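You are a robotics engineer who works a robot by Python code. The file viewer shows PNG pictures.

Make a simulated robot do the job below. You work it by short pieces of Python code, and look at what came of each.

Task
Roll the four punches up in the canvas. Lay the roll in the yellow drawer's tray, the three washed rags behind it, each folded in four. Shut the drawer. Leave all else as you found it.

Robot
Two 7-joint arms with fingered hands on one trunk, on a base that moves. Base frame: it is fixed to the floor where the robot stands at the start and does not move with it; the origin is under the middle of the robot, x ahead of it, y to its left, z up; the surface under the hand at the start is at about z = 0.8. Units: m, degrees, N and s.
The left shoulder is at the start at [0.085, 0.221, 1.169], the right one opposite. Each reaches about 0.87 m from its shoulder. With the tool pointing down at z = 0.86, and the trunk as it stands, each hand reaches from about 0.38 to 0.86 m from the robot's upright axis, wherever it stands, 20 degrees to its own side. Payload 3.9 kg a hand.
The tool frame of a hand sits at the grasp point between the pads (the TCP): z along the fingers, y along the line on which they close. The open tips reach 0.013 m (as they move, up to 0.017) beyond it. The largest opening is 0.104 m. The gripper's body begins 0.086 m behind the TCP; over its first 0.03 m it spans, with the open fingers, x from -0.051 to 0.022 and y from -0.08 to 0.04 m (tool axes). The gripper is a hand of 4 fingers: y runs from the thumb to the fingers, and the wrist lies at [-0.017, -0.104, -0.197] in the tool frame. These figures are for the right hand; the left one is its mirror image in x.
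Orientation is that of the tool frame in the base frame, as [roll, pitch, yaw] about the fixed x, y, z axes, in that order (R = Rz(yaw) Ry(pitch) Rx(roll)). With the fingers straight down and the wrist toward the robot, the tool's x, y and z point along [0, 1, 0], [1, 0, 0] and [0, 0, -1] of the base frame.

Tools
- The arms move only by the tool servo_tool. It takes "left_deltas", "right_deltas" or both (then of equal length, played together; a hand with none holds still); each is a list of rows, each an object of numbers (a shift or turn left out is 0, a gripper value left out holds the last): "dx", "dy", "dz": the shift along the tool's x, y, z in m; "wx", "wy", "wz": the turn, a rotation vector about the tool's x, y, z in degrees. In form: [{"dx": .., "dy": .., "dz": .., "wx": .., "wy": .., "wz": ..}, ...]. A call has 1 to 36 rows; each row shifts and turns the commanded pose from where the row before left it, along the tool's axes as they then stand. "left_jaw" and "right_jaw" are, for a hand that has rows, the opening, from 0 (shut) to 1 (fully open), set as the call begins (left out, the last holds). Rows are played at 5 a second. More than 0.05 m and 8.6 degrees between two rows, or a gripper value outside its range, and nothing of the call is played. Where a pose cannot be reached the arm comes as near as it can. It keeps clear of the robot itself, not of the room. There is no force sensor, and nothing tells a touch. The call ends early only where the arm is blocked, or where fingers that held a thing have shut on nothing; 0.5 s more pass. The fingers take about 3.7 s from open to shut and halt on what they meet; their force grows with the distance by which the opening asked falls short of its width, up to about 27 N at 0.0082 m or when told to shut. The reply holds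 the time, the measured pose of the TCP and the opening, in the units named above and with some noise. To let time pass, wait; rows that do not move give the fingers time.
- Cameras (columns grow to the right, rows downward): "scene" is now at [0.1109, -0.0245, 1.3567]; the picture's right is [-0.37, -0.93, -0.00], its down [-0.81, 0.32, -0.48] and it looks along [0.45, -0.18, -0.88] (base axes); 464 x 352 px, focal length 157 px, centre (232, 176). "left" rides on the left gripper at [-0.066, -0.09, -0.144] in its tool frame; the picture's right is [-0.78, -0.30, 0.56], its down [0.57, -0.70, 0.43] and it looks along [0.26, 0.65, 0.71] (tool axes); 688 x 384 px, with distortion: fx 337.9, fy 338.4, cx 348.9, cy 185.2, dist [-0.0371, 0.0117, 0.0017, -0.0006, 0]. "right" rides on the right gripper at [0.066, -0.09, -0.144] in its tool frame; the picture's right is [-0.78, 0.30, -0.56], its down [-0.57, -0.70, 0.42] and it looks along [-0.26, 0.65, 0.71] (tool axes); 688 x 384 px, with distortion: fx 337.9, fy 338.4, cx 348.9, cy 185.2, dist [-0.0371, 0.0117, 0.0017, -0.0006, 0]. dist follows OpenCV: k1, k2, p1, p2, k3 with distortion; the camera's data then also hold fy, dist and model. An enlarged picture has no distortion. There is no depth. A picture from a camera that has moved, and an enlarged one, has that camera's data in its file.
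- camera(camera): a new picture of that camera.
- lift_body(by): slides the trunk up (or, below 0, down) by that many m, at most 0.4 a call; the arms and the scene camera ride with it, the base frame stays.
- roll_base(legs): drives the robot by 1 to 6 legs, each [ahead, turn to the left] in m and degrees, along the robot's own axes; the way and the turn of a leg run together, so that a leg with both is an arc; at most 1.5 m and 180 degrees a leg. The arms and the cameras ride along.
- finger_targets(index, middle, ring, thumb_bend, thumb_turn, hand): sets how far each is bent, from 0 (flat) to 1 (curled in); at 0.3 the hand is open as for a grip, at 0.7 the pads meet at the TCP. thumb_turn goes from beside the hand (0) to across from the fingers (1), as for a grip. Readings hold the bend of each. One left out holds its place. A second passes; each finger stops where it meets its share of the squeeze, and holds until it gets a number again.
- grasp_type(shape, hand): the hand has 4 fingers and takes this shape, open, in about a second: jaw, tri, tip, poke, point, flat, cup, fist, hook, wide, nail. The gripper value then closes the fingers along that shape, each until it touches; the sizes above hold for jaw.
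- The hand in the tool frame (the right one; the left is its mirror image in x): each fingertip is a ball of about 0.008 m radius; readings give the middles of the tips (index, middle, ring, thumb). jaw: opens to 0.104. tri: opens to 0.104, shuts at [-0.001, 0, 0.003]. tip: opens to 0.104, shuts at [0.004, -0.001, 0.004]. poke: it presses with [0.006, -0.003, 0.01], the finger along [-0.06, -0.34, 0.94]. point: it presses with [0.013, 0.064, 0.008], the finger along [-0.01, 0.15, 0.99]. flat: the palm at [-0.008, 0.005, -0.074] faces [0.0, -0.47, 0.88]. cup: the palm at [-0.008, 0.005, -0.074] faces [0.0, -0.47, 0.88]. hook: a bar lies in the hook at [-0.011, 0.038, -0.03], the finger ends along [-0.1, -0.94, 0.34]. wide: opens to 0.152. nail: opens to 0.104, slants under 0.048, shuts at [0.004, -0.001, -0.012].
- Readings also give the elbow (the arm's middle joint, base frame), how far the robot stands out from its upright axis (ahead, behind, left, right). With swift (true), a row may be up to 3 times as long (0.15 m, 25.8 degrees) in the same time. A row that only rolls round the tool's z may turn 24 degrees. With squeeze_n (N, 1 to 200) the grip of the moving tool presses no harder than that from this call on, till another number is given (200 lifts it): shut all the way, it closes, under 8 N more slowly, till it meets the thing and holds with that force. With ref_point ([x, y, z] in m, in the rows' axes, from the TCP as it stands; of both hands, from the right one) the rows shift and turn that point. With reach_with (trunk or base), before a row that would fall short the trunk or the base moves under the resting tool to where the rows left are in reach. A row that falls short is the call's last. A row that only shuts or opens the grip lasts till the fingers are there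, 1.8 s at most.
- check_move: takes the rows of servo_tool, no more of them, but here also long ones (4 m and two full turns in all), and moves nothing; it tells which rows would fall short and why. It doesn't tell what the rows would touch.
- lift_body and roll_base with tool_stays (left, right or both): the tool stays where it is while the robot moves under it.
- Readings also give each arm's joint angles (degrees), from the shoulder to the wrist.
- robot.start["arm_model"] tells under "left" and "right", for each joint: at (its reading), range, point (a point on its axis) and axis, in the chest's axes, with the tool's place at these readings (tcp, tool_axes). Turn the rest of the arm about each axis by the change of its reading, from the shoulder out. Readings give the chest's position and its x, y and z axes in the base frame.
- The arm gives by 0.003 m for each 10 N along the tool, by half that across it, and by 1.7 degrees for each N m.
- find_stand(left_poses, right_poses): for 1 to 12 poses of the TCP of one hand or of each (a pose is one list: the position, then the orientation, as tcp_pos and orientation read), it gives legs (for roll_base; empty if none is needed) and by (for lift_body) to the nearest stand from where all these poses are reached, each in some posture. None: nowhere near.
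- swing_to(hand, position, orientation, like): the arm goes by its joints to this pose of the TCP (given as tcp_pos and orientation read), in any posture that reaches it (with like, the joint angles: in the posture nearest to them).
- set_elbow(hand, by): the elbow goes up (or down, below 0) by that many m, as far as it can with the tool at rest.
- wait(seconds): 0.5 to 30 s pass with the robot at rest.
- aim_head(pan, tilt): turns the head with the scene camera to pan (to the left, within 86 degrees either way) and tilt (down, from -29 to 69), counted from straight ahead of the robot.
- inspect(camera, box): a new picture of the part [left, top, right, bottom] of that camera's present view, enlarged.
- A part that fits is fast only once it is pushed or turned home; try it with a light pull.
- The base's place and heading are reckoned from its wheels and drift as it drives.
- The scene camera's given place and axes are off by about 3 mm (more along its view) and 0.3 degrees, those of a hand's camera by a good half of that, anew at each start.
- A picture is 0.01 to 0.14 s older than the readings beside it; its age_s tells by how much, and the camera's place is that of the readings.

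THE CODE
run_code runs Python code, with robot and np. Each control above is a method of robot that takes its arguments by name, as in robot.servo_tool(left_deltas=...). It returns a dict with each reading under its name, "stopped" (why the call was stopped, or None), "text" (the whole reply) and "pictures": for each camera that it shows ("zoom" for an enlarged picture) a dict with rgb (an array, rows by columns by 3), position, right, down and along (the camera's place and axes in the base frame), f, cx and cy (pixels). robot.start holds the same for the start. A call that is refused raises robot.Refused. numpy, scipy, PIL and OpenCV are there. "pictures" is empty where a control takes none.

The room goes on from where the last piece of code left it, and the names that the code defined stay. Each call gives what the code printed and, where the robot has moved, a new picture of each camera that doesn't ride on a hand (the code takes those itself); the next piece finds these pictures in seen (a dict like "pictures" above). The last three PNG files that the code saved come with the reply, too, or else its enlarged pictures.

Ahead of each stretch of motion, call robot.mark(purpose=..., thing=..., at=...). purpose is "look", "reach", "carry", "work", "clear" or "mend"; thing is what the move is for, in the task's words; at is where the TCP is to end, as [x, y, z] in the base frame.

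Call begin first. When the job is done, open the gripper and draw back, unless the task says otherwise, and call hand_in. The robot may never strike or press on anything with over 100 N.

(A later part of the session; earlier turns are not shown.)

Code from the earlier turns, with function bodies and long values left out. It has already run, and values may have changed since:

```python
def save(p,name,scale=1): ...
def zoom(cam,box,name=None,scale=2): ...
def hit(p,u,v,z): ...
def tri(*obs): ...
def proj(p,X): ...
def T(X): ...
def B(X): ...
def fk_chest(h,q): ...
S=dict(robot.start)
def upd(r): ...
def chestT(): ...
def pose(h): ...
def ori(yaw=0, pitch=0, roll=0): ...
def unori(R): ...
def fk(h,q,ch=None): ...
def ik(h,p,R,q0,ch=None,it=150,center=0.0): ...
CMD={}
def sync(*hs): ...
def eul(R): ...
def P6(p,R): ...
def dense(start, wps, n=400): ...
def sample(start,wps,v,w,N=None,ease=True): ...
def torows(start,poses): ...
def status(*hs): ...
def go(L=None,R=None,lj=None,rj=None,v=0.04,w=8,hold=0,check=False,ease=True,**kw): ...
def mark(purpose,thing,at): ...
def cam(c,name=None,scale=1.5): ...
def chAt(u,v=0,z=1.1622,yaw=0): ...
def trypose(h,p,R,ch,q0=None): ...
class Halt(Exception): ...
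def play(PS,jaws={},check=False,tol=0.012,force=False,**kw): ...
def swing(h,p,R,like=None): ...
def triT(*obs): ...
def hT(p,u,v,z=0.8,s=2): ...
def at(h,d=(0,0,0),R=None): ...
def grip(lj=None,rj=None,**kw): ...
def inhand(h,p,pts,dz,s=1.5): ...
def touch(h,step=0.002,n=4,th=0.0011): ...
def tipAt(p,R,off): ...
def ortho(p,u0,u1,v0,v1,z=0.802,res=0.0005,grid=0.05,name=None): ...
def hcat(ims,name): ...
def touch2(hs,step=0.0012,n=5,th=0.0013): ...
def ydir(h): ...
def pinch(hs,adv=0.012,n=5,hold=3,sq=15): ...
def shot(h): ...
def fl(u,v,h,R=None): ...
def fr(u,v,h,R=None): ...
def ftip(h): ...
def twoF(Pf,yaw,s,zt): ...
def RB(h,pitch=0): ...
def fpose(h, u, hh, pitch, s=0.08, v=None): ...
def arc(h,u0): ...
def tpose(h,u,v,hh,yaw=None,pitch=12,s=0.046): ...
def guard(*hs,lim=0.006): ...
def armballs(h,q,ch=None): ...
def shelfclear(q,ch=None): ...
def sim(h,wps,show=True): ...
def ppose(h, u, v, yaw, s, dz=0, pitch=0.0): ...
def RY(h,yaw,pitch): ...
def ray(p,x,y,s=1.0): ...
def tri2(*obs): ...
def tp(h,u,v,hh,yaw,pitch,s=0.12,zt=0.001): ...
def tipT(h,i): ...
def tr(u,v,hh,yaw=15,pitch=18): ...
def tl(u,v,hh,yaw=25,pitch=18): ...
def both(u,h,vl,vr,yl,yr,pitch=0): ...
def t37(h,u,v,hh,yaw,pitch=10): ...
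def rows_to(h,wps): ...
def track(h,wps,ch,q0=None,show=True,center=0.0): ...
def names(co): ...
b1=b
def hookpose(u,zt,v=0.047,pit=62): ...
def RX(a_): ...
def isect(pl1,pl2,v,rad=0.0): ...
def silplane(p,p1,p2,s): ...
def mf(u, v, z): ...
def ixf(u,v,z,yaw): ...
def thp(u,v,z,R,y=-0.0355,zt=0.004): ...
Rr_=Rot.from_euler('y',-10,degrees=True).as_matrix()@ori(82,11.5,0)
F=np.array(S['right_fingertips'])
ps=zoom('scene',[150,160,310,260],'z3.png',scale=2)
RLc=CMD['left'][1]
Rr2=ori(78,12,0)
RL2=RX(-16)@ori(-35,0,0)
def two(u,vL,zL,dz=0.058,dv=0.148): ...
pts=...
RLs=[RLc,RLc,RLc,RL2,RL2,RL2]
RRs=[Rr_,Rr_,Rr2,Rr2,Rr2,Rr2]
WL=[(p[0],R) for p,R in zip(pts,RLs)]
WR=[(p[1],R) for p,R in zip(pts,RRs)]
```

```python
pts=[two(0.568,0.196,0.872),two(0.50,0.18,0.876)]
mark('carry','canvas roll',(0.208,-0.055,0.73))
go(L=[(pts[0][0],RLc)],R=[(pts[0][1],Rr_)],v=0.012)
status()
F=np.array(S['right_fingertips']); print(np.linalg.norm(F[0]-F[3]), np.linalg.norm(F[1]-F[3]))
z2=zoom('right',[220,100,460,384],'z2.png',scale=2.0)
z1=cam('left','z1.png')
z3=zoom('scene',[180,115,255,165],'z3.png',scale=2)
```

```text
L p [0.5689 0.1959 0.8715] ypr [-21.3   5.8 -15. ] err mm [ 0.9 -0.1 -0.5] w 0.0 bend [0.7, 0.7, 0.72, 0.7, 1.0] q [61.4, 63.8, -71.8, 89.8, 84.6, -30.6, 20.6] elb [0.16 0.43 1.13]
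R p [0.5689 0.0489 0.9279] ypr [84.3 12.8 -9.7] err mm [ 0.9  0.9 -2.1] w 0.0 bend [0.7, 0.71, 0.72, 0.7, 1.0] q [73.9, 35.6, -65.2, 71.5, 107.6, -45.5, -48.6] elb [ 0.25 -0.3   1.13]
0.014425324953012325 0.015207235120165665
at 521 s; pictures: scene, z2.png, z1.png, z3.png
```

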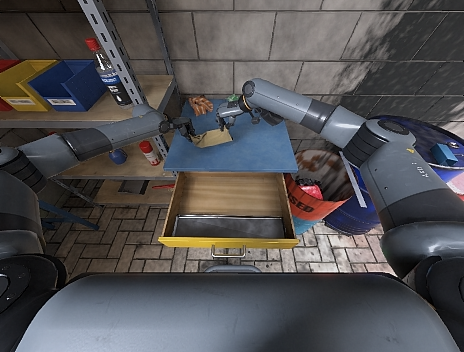

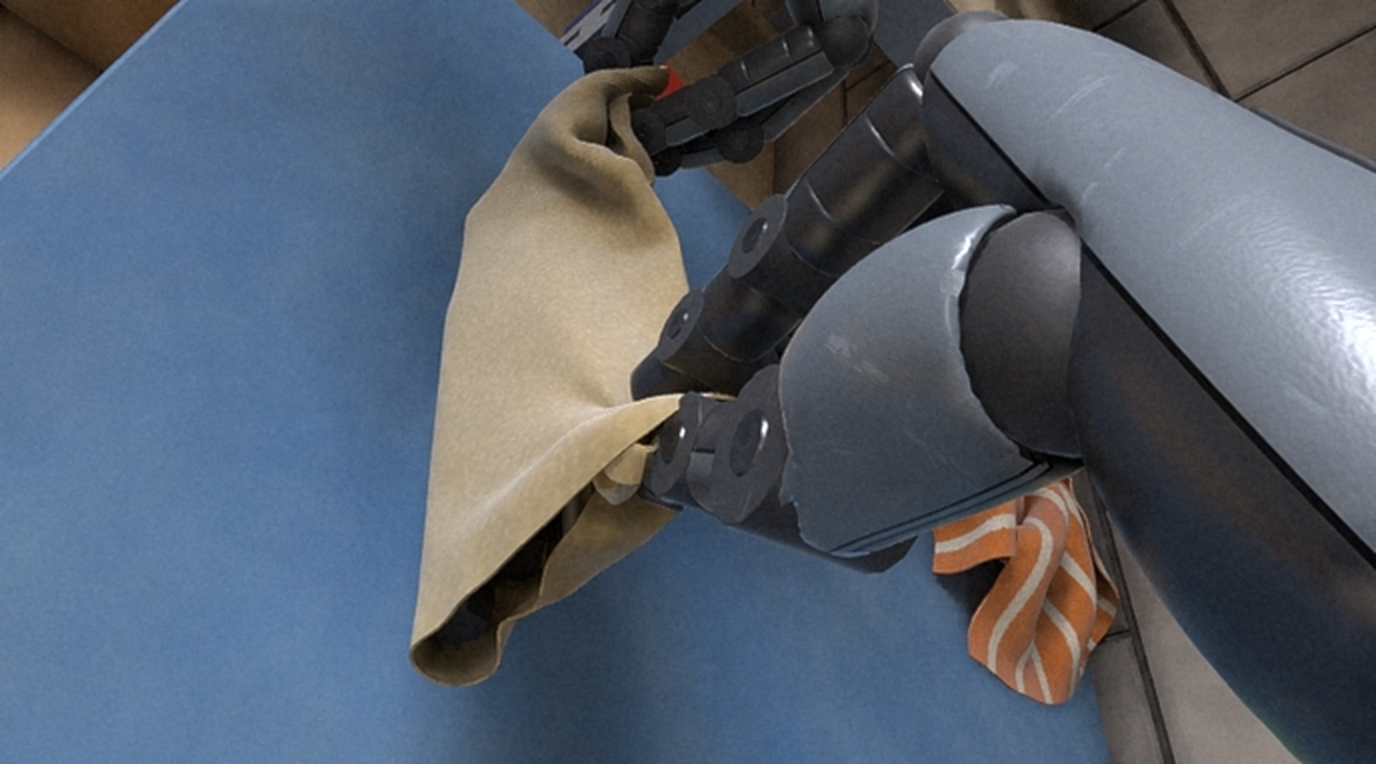

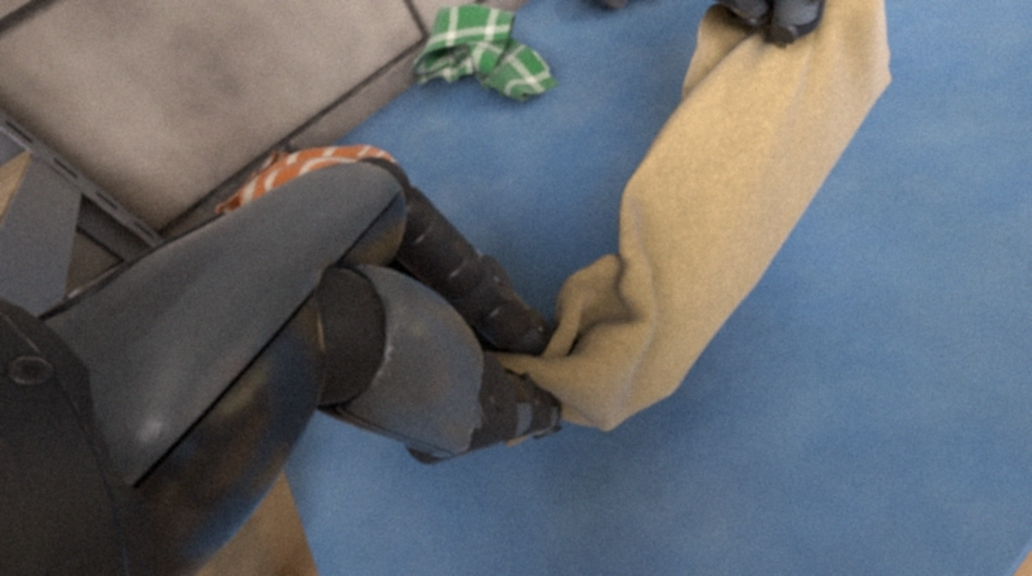

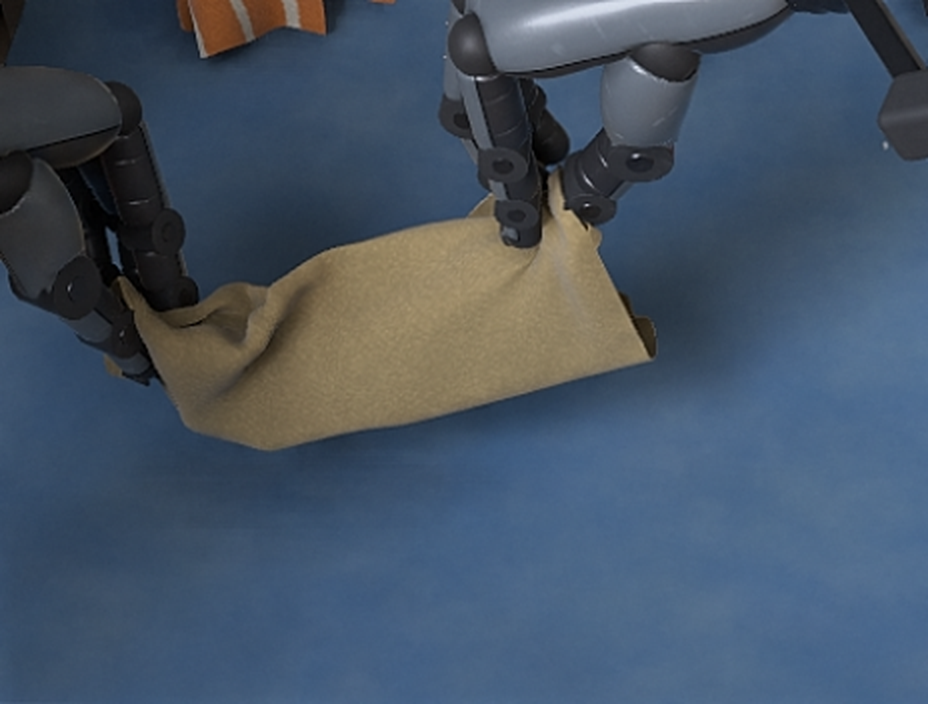

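```python
print('low',tri2((z1,672,396,1.5),(z3,270,450,2)))
pts=[two(0.50,0.18,0.882),two(0.42,0.15,0.882),two(0.36,0.13,0.865)]
go(L=[(pts[0][0],RLc),(pts[1][0],RLc),(pts[2][0],RL2)],R=[(pts[0][1],Rr_),(pts[1][1],Rr_),(pts[2][1],Rr2)],v=0.022,w=4)
status()
F=np.array(S['right_fingertips']); print(np.linalg.norm(F[0]-F[3]), np.linalg.norm(F[1]-F[3]))
z2=cam('right','z2.png')
z1=cam('left','z1.png')
```

```text
low (array([0.5515, 0.1538, 0.8162]), np.float64(0.1))
L p [0.3601 0.1308 0.8645] ypr [-34.1   9.1 -13.4] err mm [ 0.1  0.8 -0.5] w 0.0 bend [0.7, 0.7, 0.72, 0.7, 1.0] q [42.4, 85.3, -71.9, 132.8, 41.5, -21.7, 51.0] elb [0.06 0.5  1.15]
R p [ 0.3603 -0.0177  0.9209] ypr [77.9 11.9  0. ] err mm [ 0.3  0.3 -2.1] w 0.0 bend [0.7, 0.71, 0.72, 0.7, 1.0] q [65.4, 71.4, -73.1, 127.9, 91.8, -31.3, -12.5] elb [ 0.15 -0.45  1.17]
0.014425324953012325 0.015207235120165665
at 524 s; pictures: scene, z2.png, z1.png
```

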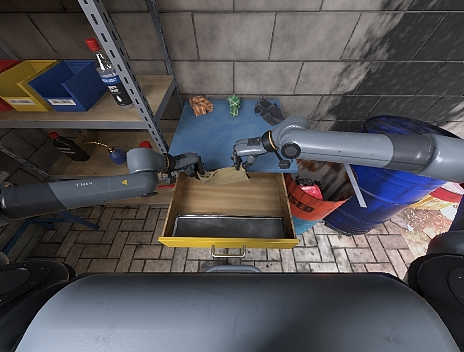

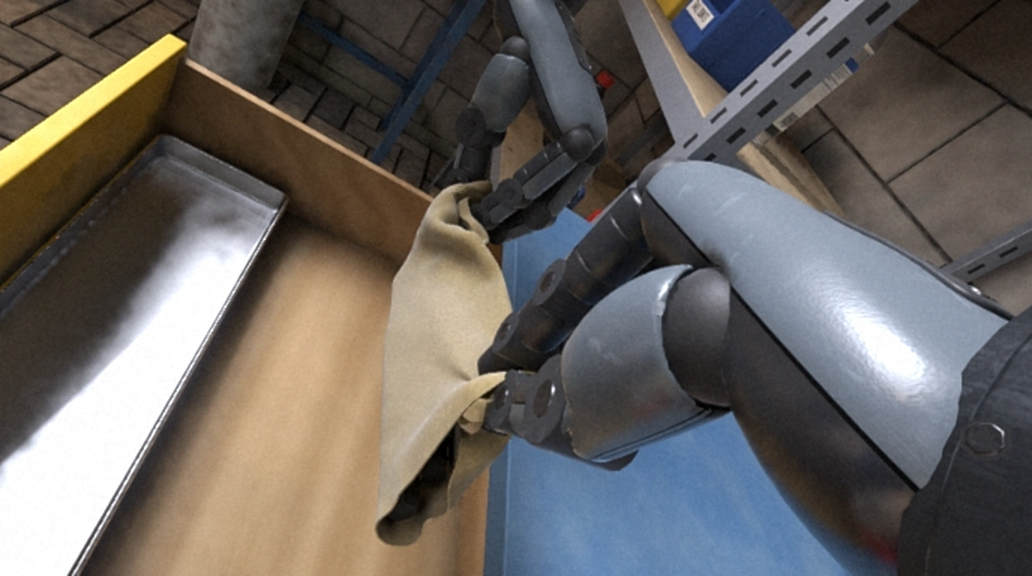

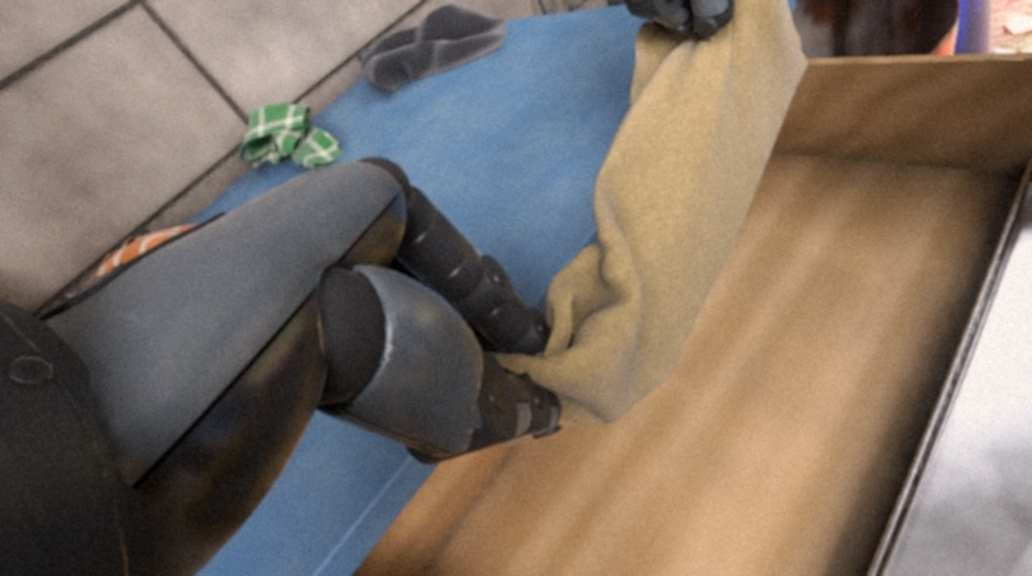

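```python
pr=z2
print('rim far-left',tri2((pr,287,197,1.5),(ps,160,381,2)))
print('floor far-left',tri2((pr,275,207,1.5),(ps,166,394,2)))
print('panel top left inner',tri2((pr,185,45,1.5),(ps,49,508,2)))
r=upd(robot.lift_body(by=0.12,tool_stays='both')); print(r['stopped']); status(); sync()
print(S['text'][:0], chestT())
z2=cam('right','z2.png')
```

```text
rim far-left (array([0.2586, 0.2432, 0.7042]), np.float64(3.9))
floor far-left (array([0.254 , 0.2421, 0.688 ]), np.float64(3.5))
panel top left inner (array([0.148 , 0.2684, 0.774 ]), np.float64(2.5))
None
L p [0.3599 0.13   0.863 ] ypr [-34.1   9.  -13.5] err mm [-0.1  0.  -2. ] w 0.0 bend [0.7, 0.7, 0.72, 0.7, 1.0] q [28.8, 70.0, -71.8, 115.9, 24.4, -16.1, 52.4] elb [0.06 0.48 1.18]
R p [ 0.36   -0.0171  0.9203] ypr [77.9 11.8  0. ] err mm [-0.   0.9 -2.7] w 0.0 bend [0.7, 0.71, 0.72, 0.7, 1.0] q [57.0, 62.4, -82.2, 118.2, 80.3, -22.2, -15.8] elb [ 0.16 -0.43  1.23]
 (array([-0.1174, -0.0011,  1.2789]), array([[ 1.    , -0.0118,  0.0005],
       [ 0.0118,  1.    ,  0.0001],
       [-0.0005, -0.0001,  1.    ]]))
at 526 s; pictures: scene, z2.png
```

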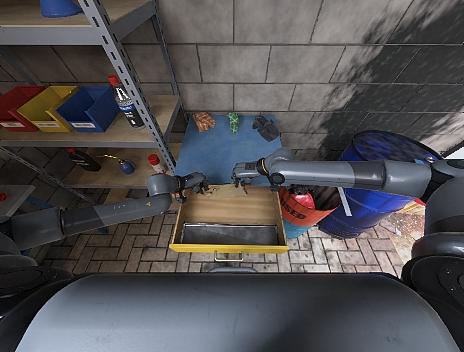

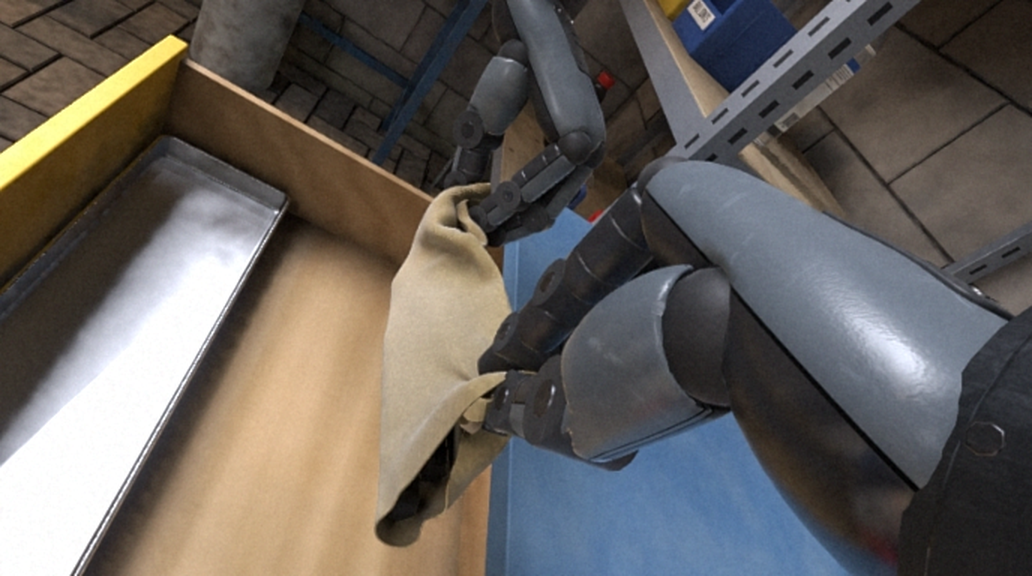

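```python
pts=[two(0.27,0.118,0.805),two(0.222,0.112,0.778),two(0.214,0.110,0.752)]
WL=[(p[0],RL2) for p in pts]; WR=[(p[1],Rr2) for p in pts]
track('right',WR,chestT(),center=0.01); track('left',WL,chestT(),center=0.01)
mark('carry','canvas roll',(0.214,-0.04,0.725))
go(L=WL,R=WR,v=0.02)
status()
z2=cam('right','z2.png')
z1=cam('left','z1.png')
z3=zoom('scene',[170,195,290,265],'z3.png',scale=2)
```

```text
r [ 0.27 -0.03  0.86] err 0.000 q [ 35.  64. -78. 126.  52. -22.  -6.] elb [ 0.1  -0.46  1.17] wr [ 0.26 -0.17  1.03] 
r [ 0.22 -0.04  0.84] err 0.000 q [ 23.  64. -75. 128.  41. -21.  -5.] elb [ 0.06 -0.46  1.15] wr [ 0.21 -0.18  1.01] 
r [ 0.21 -0.04  0.81] err 0.000 q [ 20.  62. -76. 124.  39. -20.  -7.] elb [ 0.05 -0.46  1.13] wr [ 0.2  -0.18  0.98] 
l [0.27 0.12 0.8 ] err 0.000 q [  4.  63. -61. 117.   5. -17.  53.] elb [-0.02  0.47  1.13] wr [0.19 0.24 0.97] clr 0.257
l [0.22 0.11 0.78] err 0.000 q [ -7.  59. -58. 116.  -5. -16.  52.] elb [-0.07  0.46  1.11] wr [0.15 0.24 0.95] clr 0.346
l [0.21 0.11 0.75] err 0.000 q [ -9.  55. -58. 111.  -7. -13.  51.] elb [-0.08  0.45  1.09] wr [0.14 0.24 0.92] clr 0.382
L p [0.2144 0.1098 0.7528] ypr [-34.1   9.  -13. ] err mm [ 0.4 -0.2  0.8] w 0.0 bend [0.7, 0.7, 0.72, 0.7, 1.0] q [-8.5, 55.3, -57.8, 111.4, -6.7, -13.8, 50.9] elb [-0.08  0.45  1.09]
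R p [ 0.2134 -0.0383  0.8109] ypr [77.9 12.3  0. ] err mm [-0.6 -0.3  0.9] w 0.0 bend [0.7, 0.71, 0.72, 0.7, 1.0] q [23.0, 62.8, -79.7, 124.1, 35.8, -17.2, -1.8] elb [ 0.06 -0.46  1.14]
at 529 s; pictures: scene, z2.png, z1.png, z3.png
```

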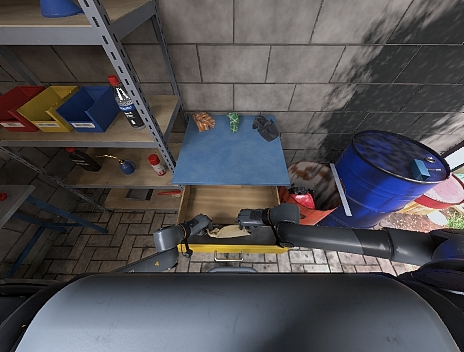

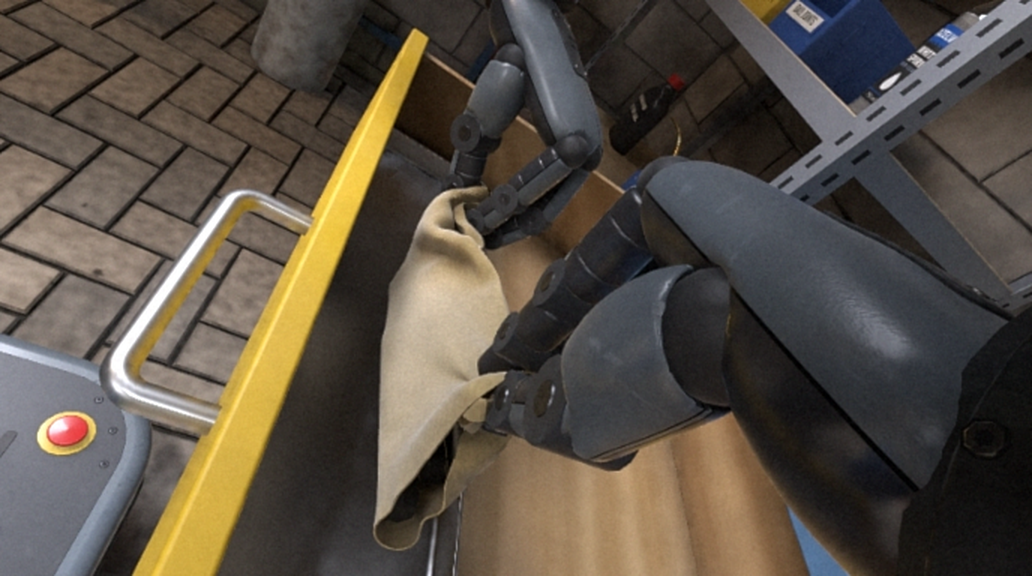

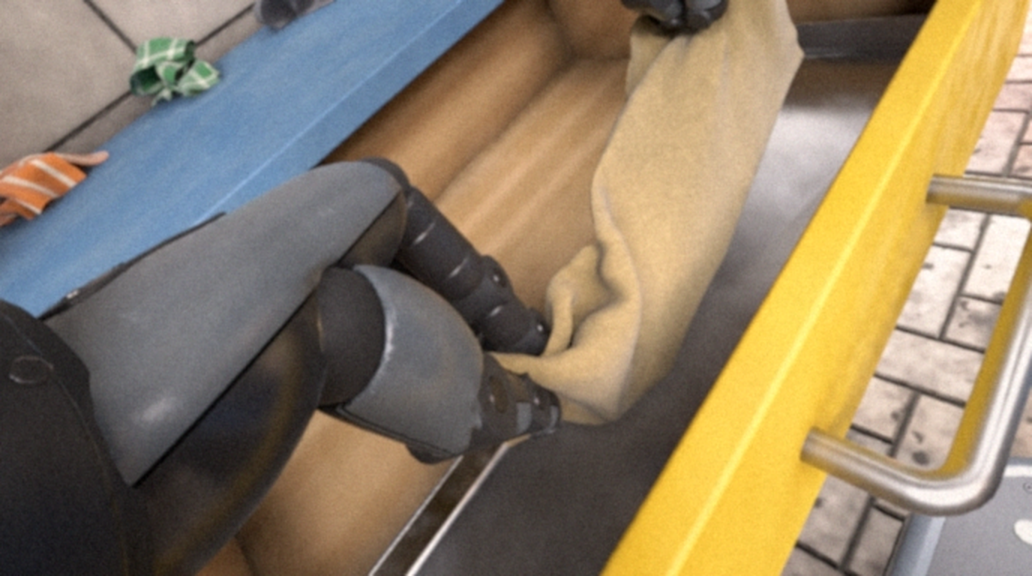

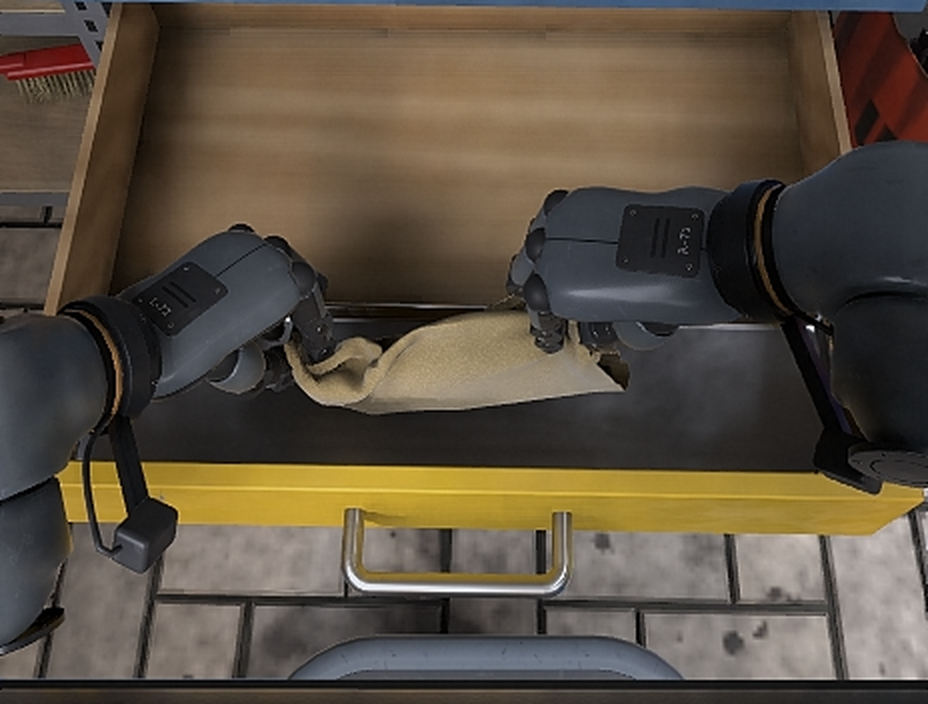

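```python
print('low',tri2((z1,672,368,1.5),(z3,370,413,2)), 'rim bottom',tri2((z2,385,545,1.5),(z3,626,391,2)))
WL=[(np.array([0.209,0.110,0.738]),RL2),(np.array([0.209,0.113,0.727]),RL2),(np.array([0.209,0.115,0.725]),RL2)]
WR=[(np.array([0.208,-0.039,0.785]),Rr2),(np.array([0.208,-0.042,0.755]),Rr2),(np.array([0.211,-0.044,0.735]),Rr2)]
go(L=WL,R=WR,v=0.01)
status()
z2=cam('right','z2.png')
z1=cam('left','z1.png')
z3=zoom('scene',[190,212,270,258],'z3.png',scale=2)
```

```text
low (array([0.1879, 0.069 , 0.717 ]), np.float64(0.7)) rim bottom (array([ 0.1939, -0.0824,  0.7609]), np.float64(3.4))
L p [0.2094 0.1153 0.726 ] ypr [-34.1   9.  -13. ] err mm [0.4 0.3 1. ] w 0.0 bend [0.7, 0.7, 0.72, 0.7, 1.0] q [-9.9, 52.1, -57.1, 105.8, -7.7, -10.3, 49.3] elb [-0.08  0.43  1.08]
R p [ 0.2113 -0.0429  0.7369] ypr [77.9 12.3  0. ] err mm [0.3 1.1 1.9] w 0.0 bend [0.7, 0.71, 0.72, 0.7, 1.0] q [22.1, 55.5, -84.1, 110.1, 36.4, -9.6, -6.3] elb [ 0.06 -0.44  1.11]
at 532 s; pictures: scene, z2.png, z1.png, z3.png
```

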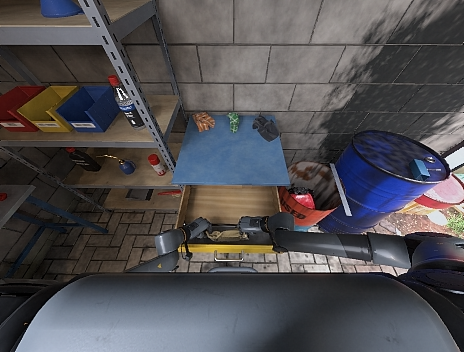

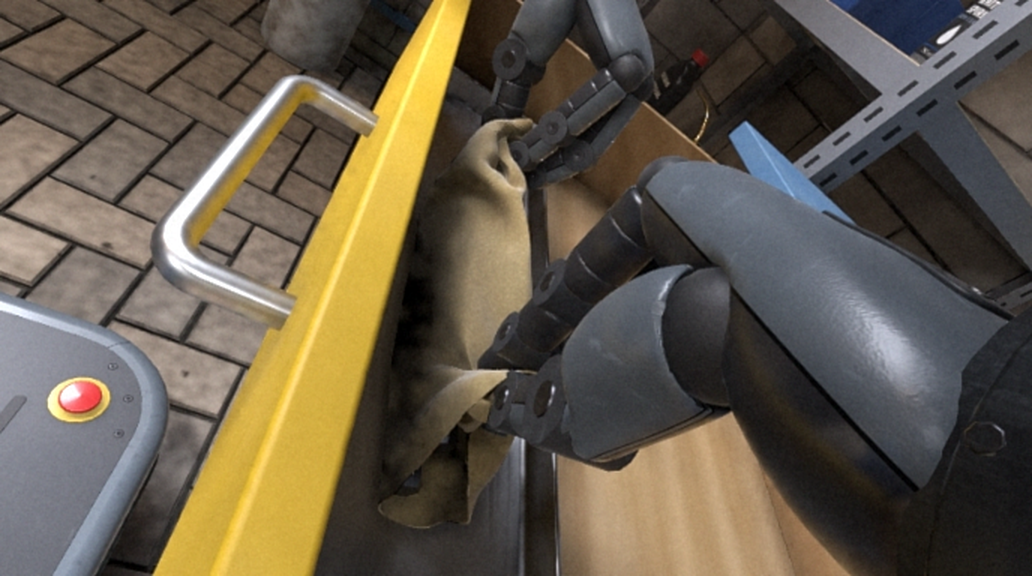

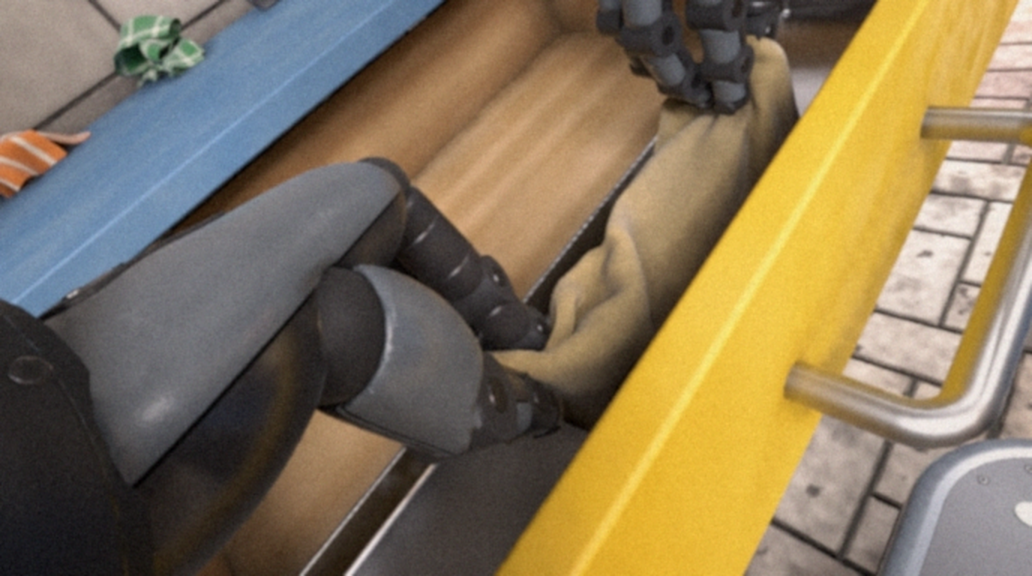

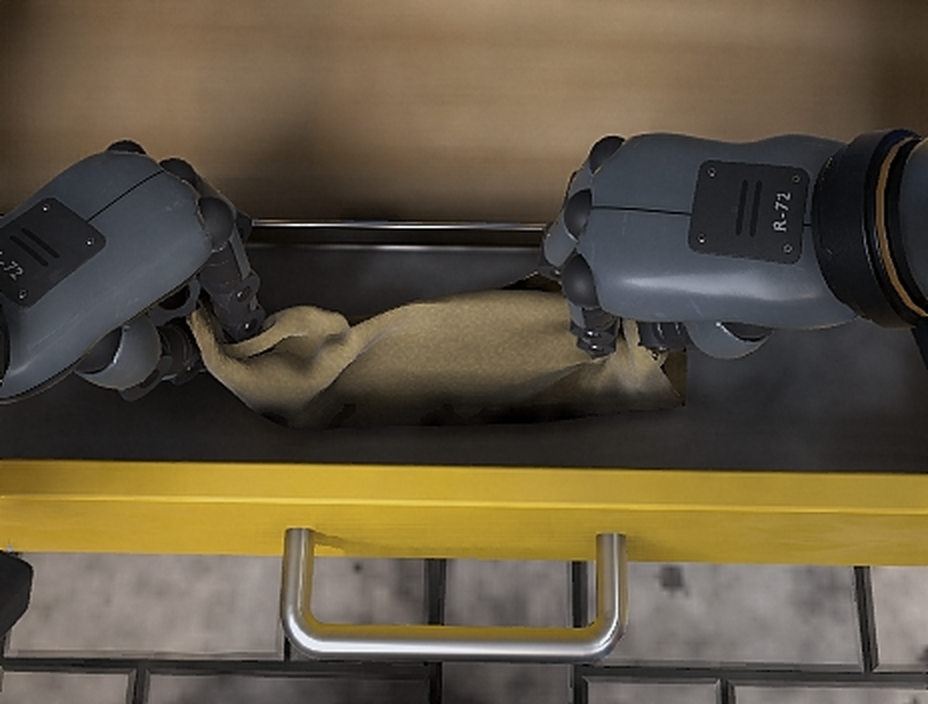

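```python
go(L=(np.array([0.213,0.124,0.722]),RL2),R=(np.array([0.221,-0.055,0.720]),Rr2),v=0.007)
status()
mark('clear','canvas roll',(0.25,-0.12,0.82))
y_=CMD['right'][1][:,1]
play({'right':[at('right',-y_*0.012*min(1,(i+1)/5)+np.array([0,0,0.003])*min(1,(i+1)/5)) for i in range(6)],'left':[at('left',np.array([0.001,0.002,0.0005])*(i+1)) for i in range(6)]},{'right':0.25,'left':0.25})
go(L=[at('left',(0.008,0.010,0.03)),at('left',(0.04,0.03,0.10))],R=[at('right',(0.004,-0.012,0.03)),at('right',(0.04,-0.06,0.10))],v=0.025)
status()
z2=cam('right','z2.png')
z1=cam('left','z1.png')
z3=zoom('scene',[190,212,270,258],'z3.png',scale=2)
```

```text
L p [0.2132 0.1235 0.7234] ypr [-34.1   9.  -13.1] err mm [ 0.2 -0.5  1.4] w 0.0 bend [0.7, 0.7, 0.72, 0.7, 1.0] q [-9.3, 52.7, -57.0, 104.8, -6.8, -9.0, 49.4] elb [-0.08  0.44  1.09]
R p [ 0.2209 -0.0526  0.7232] ypr [78.  12.5  0.1] err mm [-0.1  2.4  3.2] w 0.0 bend [0.7, 0.71, 0.72, 0.7, 1.0] q [25.9, 55.0, -87.9, 106.4, 39.8, -5.5, -7.4] elb [ 0.07 -0.43  1.12]
L p [0.2584 0.1657 0.8266] ypr [-33.7   8.9 -13. ] err mm [-0.6 -0.3  1.6] w 0.0265 bend [0.6, 0.6, 0.6, 0.6, 1.0] q [0.0, 73.6, -57.7, 121.4, 4.9, -11.7, 55.6] elb [-0.04  0.49  1.17]
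R p [ 0.2592 -0.1267  0.8224] ypr [77.9 12.3  0. ] err mm [ 0.6 -0.2  1.9] w 0.0248 bend [0.6, 0.6, 0.6, 0.61, 1.0] q [57.3, 74.6, -112.8, 120.8, 49.5, 5.6, -1.6] elb [ 0.12 -0.47  1.25]
at 537 s; pictures: scene, z2.png, z1.png, z3.png
```

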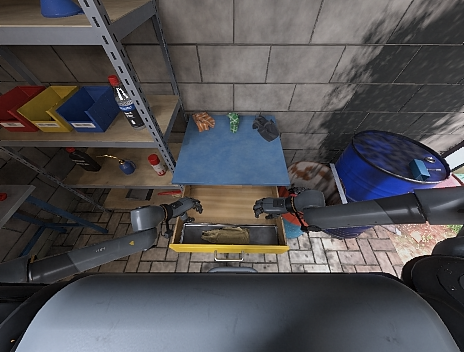

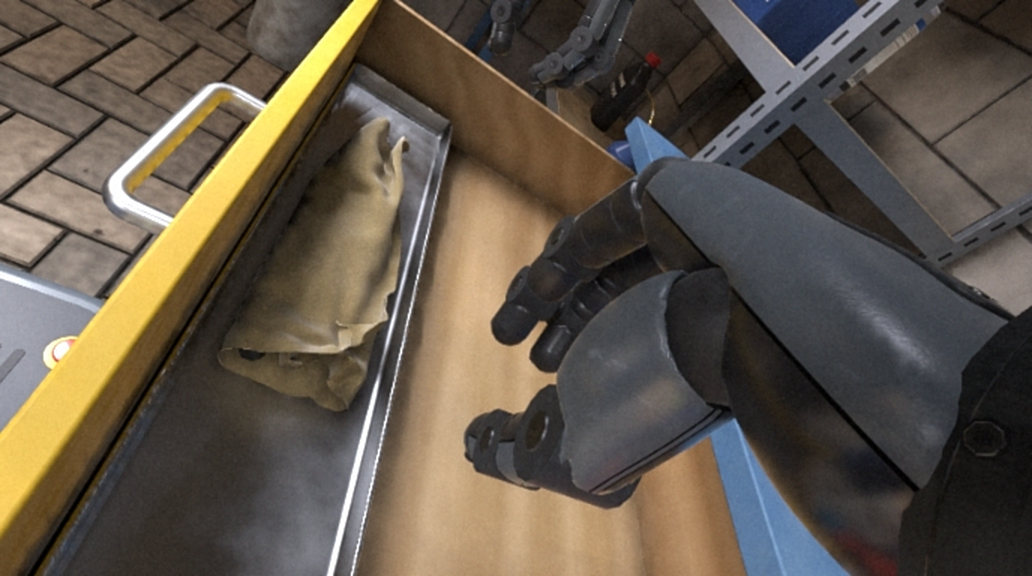

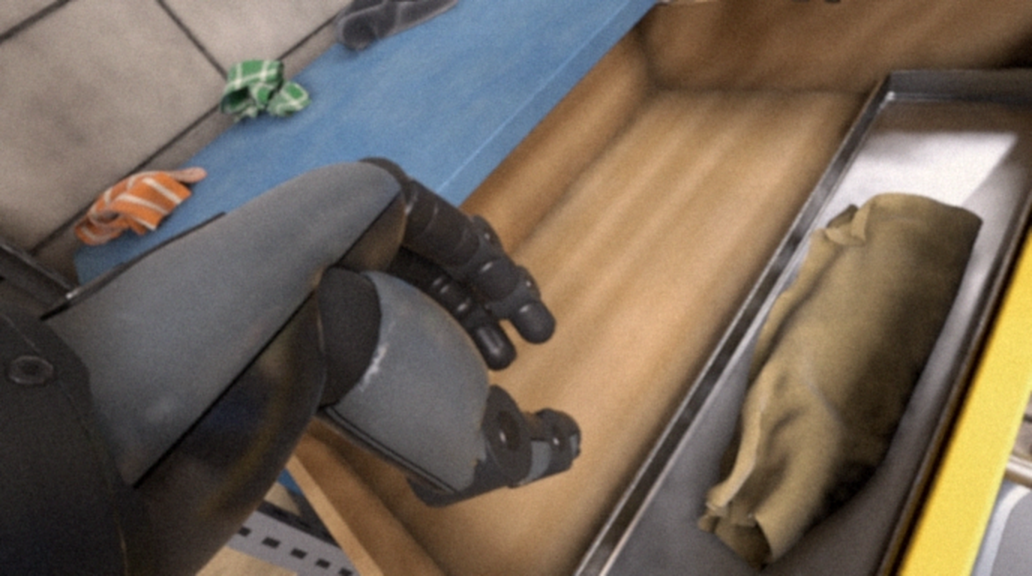

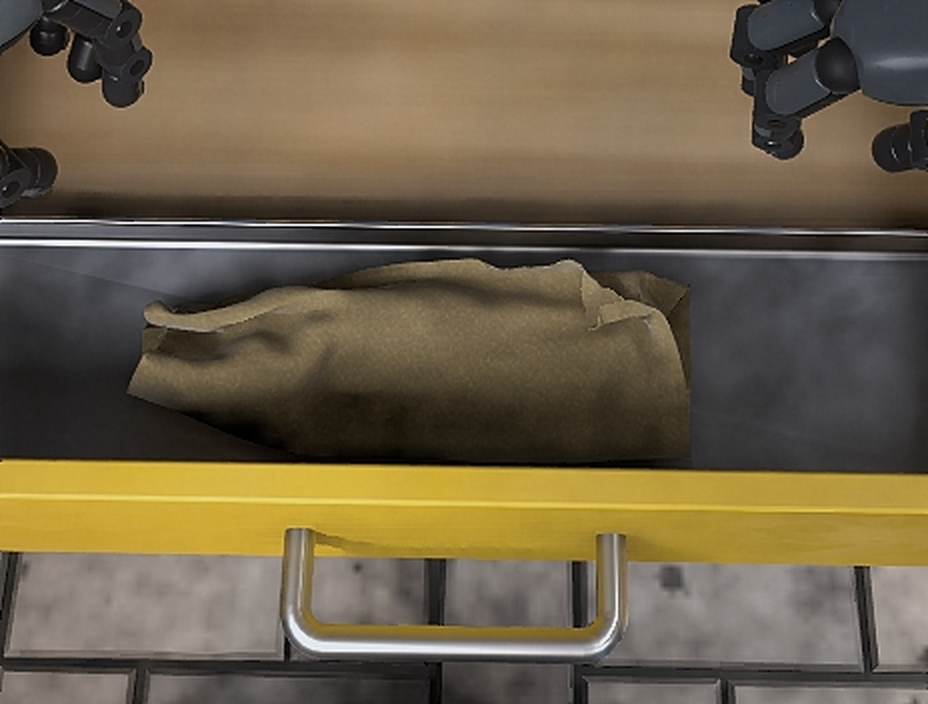

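```python
z2=zoom('right',[120,60,320,290],'z2.png',scale=2.2)
z1=zoom('left',[440,110,688,384],'z1.png',scale=2.0)
ortho(z3,0.14,0.28,-0.12,0.17,z=0.705,res=0.00025,grid=0.02,name='o.png')
```

```text
at 537 s; pictures: z2.png, z1.png, o.png
```

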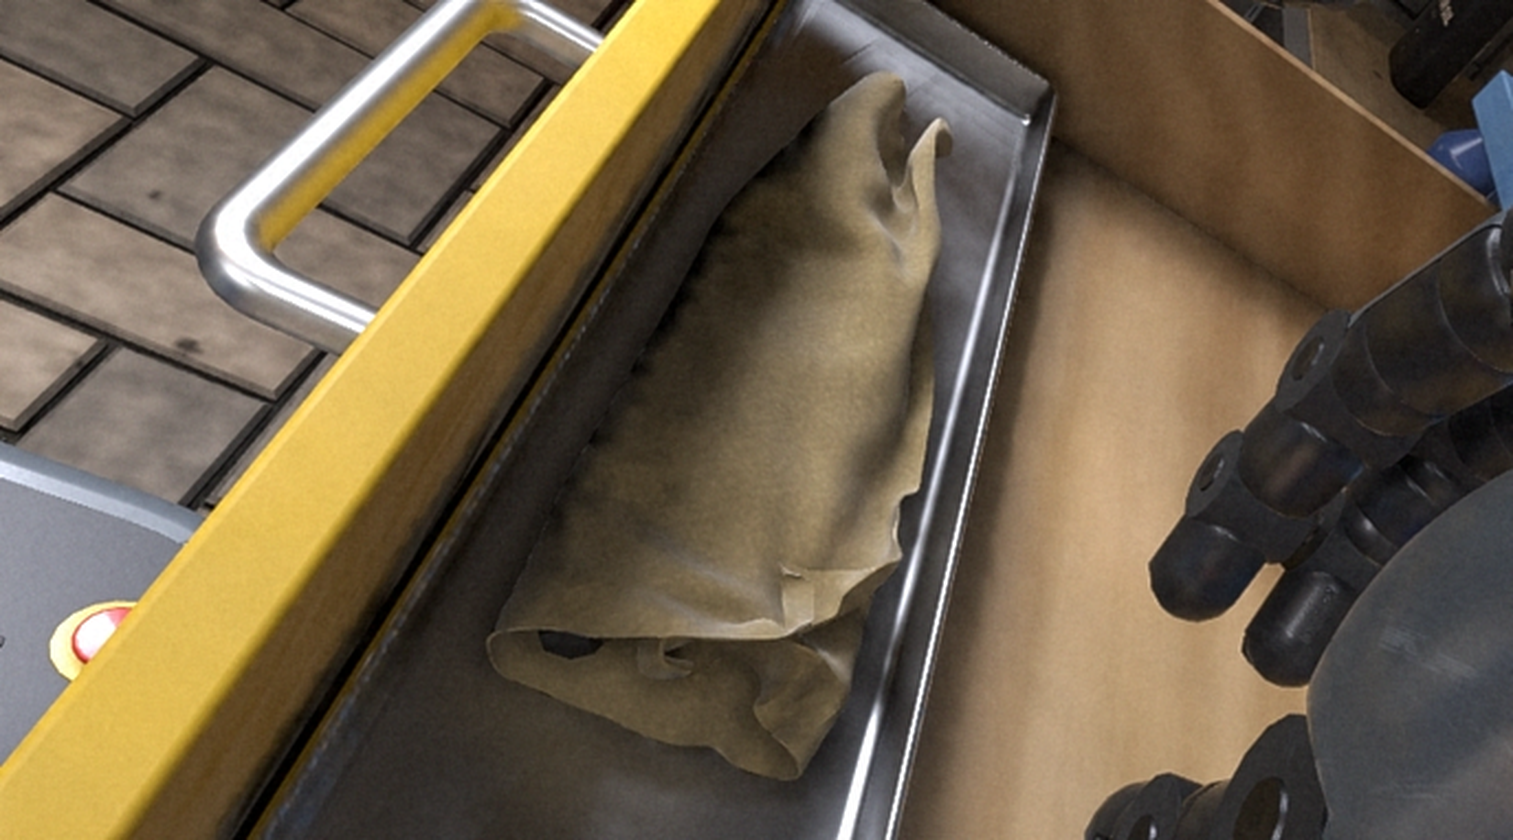

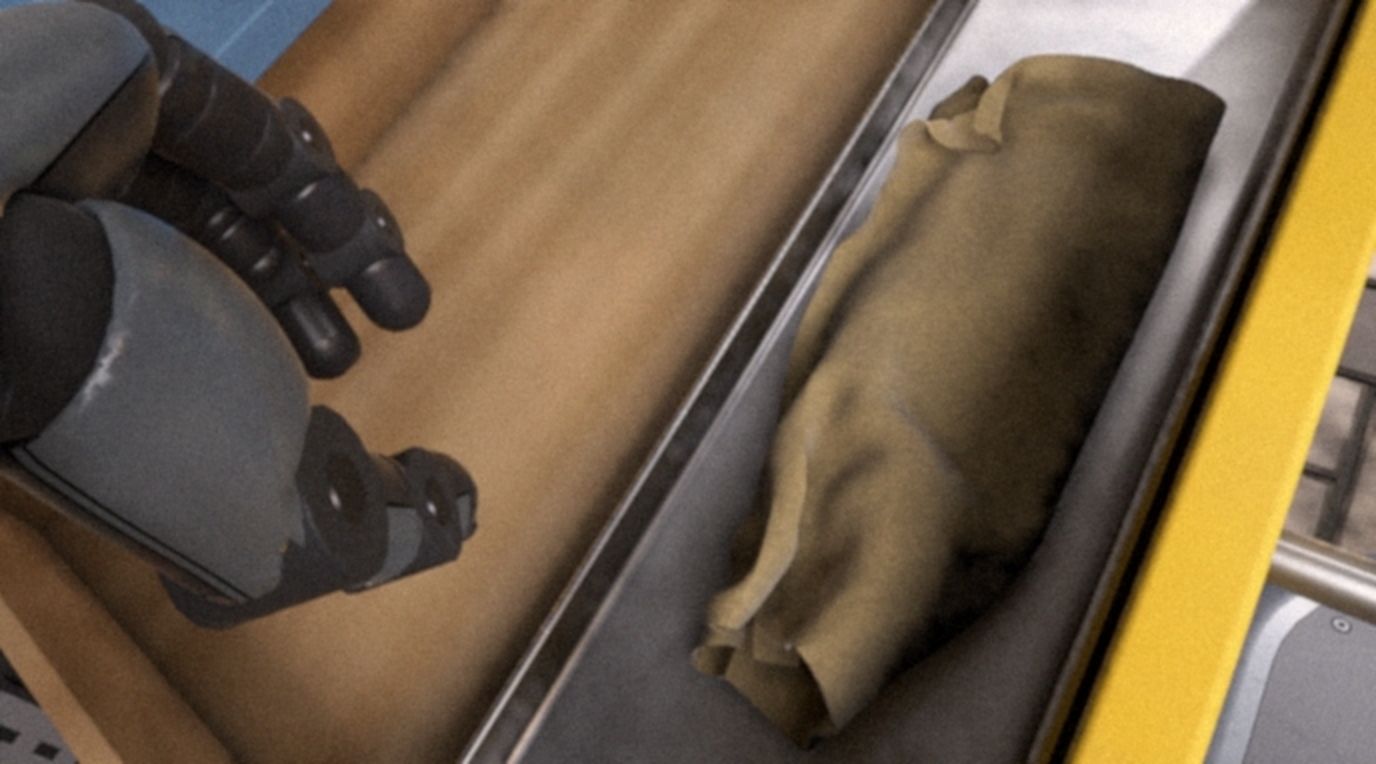

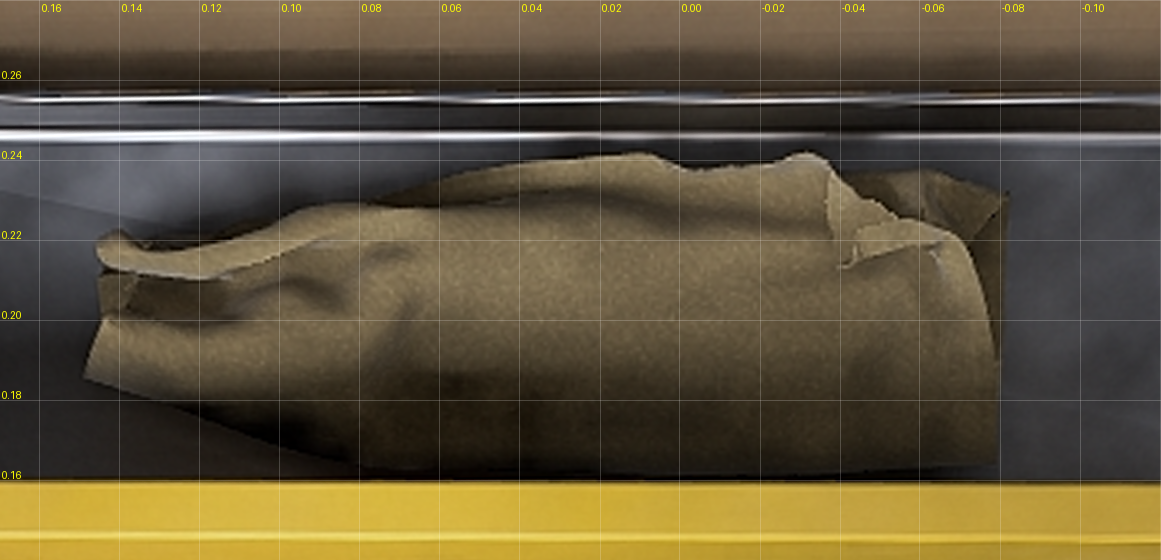

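```python
print('rim near',tri2((z2,490,640,2.2),(z1,1222,108,2)))
print('rim top far',tri2((z2,790,632,2.2),(z1,1020,62,2)))
print('corner',tri2((z2,780,568,2.2),(z1,997,148,2)))
print('flap pt',tri2((z2,900,560,2.2),(z1,918,120,2)))
print('flap pt2',tri2((z2,918,490,2.2),(z1,840,240,2)))
print('left top',tri2((z2,888,74,2.2),(z1,815,680,2)),'left corner',tri2((z2,940,120,2.2),(z1,725,612,2)))
import os,glob
fs=sorted(glob.glob('*.png'),key=os.path.getmtime); print(fs)
names=[k for k,v in globals().items() if isinstance(v,dict) and 'rgb' in v]; print(names)
ortho(robot.start['pictures']['scene'],0.42,1.02,-0.32,0.34,z=0.802,res=0.0007,grid=0.05,name='o.png')
```

```text
rim near (array([ 0.1699, -0.078 ,  0.6927]), np.float64(1.2))
rim top far (array([ 0.2212, -0.065 ,  0.7143]), np.float64(1.7))
corner (array([ 0.2182, -0.0389,  0.7002]), np.float64(0.9))
flap pt (array([ 0.2407, -0.0333,  0.7135]), np.float64(2.1))
flap pt2 (array([0.2481, 0.009 , 0.6948]), np.float64(0.5))
left top (array([0.1938, 0.1479, 0.7224]), np.float64(0.8)) left corner (array([0.2162, 0.1443, 0.7203]), np.float64(0.4))
['p1.png', 'p2.png', 'p3.png', 'zl0.png', 'zc.png', 'zb.png', 'za.png', 'st.png', 'z.png', 'zl2.png', 'zs0.png', 's.png', 'zh.png', 'zd.png', 'zr0.png', 'zr.png', 'zl.png', 'l.png', 'r.png', 'zs.png', 's0.png', 'r0.png', 'l0.png', 'z0.png', 'z4.png', 'z3.png', 'z2.png', 'z1.png', 'o.png']
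['z0', 'l', 'rr', 'za', 'zb', 'zc', 's0', 'zl', 'zr', 'zp1', 'zp2', 'zp3', 'pr', 'z1', 'l1', 'r1', 'z2', 'l2', 'l3', 'l4', 'z3', 'l5', 'l6', 'l7', 'l8', 'l9', 'l10', 'l11', 'r2', 'r3', 'r4', 'r5', 'r6', 'r7', 'r8', 'r9', 'r10', 'r11', 'r12', 'r13', 'r14', 'r15', 'zl0', 'pl', 'ps', 'z3a', 'zs', 'zl2', 'zh', 'zh0', 'b1', 'zd', 'z4']
at 537 s; pictures: o.png
```

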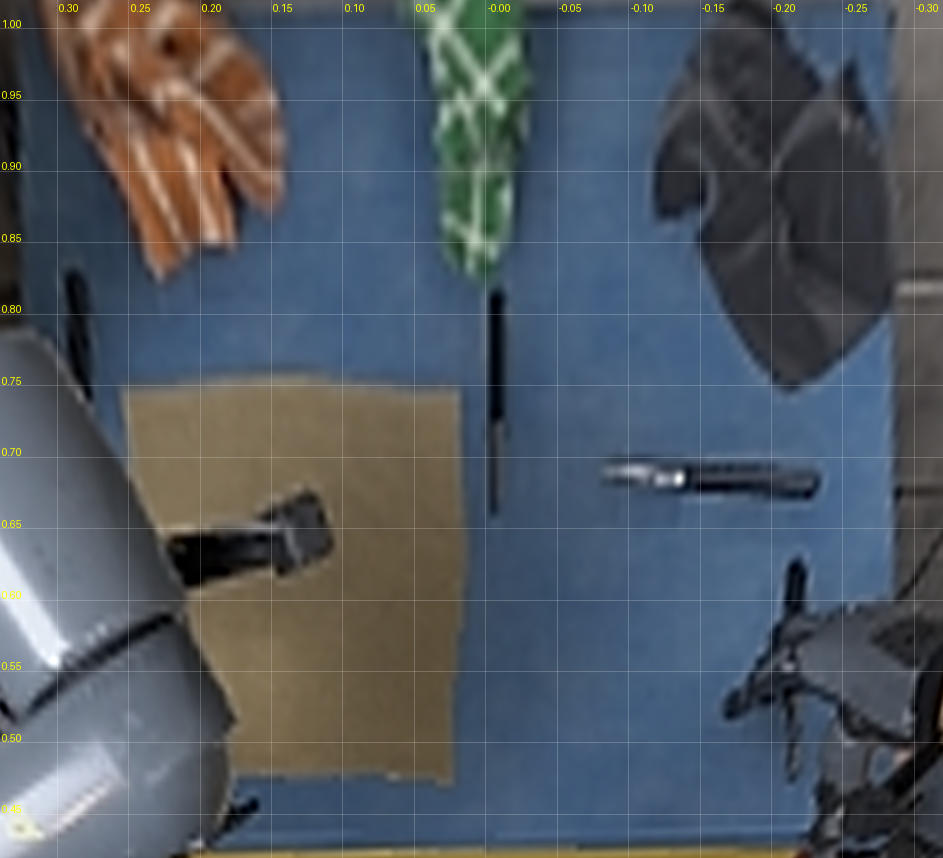

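```python
save(b1,'z1.png',1.5); print(np.round(T(b1['position']),3),np.round(T(b1['along']),2))
print(S['text'])
z2=cam('right','z2.png')
```

```text
[ 0.256 -0.032  1.043] [ 0.81  0.01 -0.58]
time_s: 536.7
left_tcp_pos: [0.3028, 0.0503, 0.8266]
left_orientation: [170.9, 12.8, 31.0]
left_width: 0.0265
left_shape: jaw
left_bend: [0.6, 0.6, 0.6, 0.6, 1.0]
left_fingertips: [[-0.0092, 0.0209, 0.0036], [0.0109, 0.021, 0.0042], [0.0311, 0.0215, 0.0004], [0.0002, -0.0227, 0.0031]]
left_joint angles: [0.0, 73.6, -57.7, 121.4, 4.9, -11.7, 55.6]
left_elbow: [0.1598, 0.4681, 1.1731]
right_tcp_pos: [0.1881, -0.2187, 0.8224]
right_orientation: [167.7, 0.0, 144.7]
right_width: 0.0248
right_shape: jaw
right_bend: [0.6, 0.6, 0.6, 0.61, 1.0]
right_fingertips: [[0.0098, 0.0203, 0.0046], [-0.0106, 0.0202, 0.0038], [-0.031, 0.0214, -0.0004], [0.0001, -0.0216, 0.0036]]
right_joint angles: [57.3, 74.6, -112.8, 120.8, 49.5, 5.6, -1.6]
right_elbow: [-0.0761, -0.4779, 1.2539]
left joints allow a turn about the tool's z of: [300.0, -130.0]
right joints allow a turn about the tool's z of: [0.0, -270.0]
trunk travel left (down, up): [-0.732, 0.208]
robot x, y, heading: [-0.113, 0.0453, -22.5]
stands out: [0.45, 0.24, 0.57, 0.55]
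chest position: [-0.1088, 0.0454, 1.2789]
chest axes: [[0.9234, -0.3839, -0.0001], [0.3839, 0.9234, 0.0], [0.0001, -0.0001, 1.0]]
head pan, tilt: [0.1, 55.0]
at 537 s; pictures: z1.png, z2.png
```

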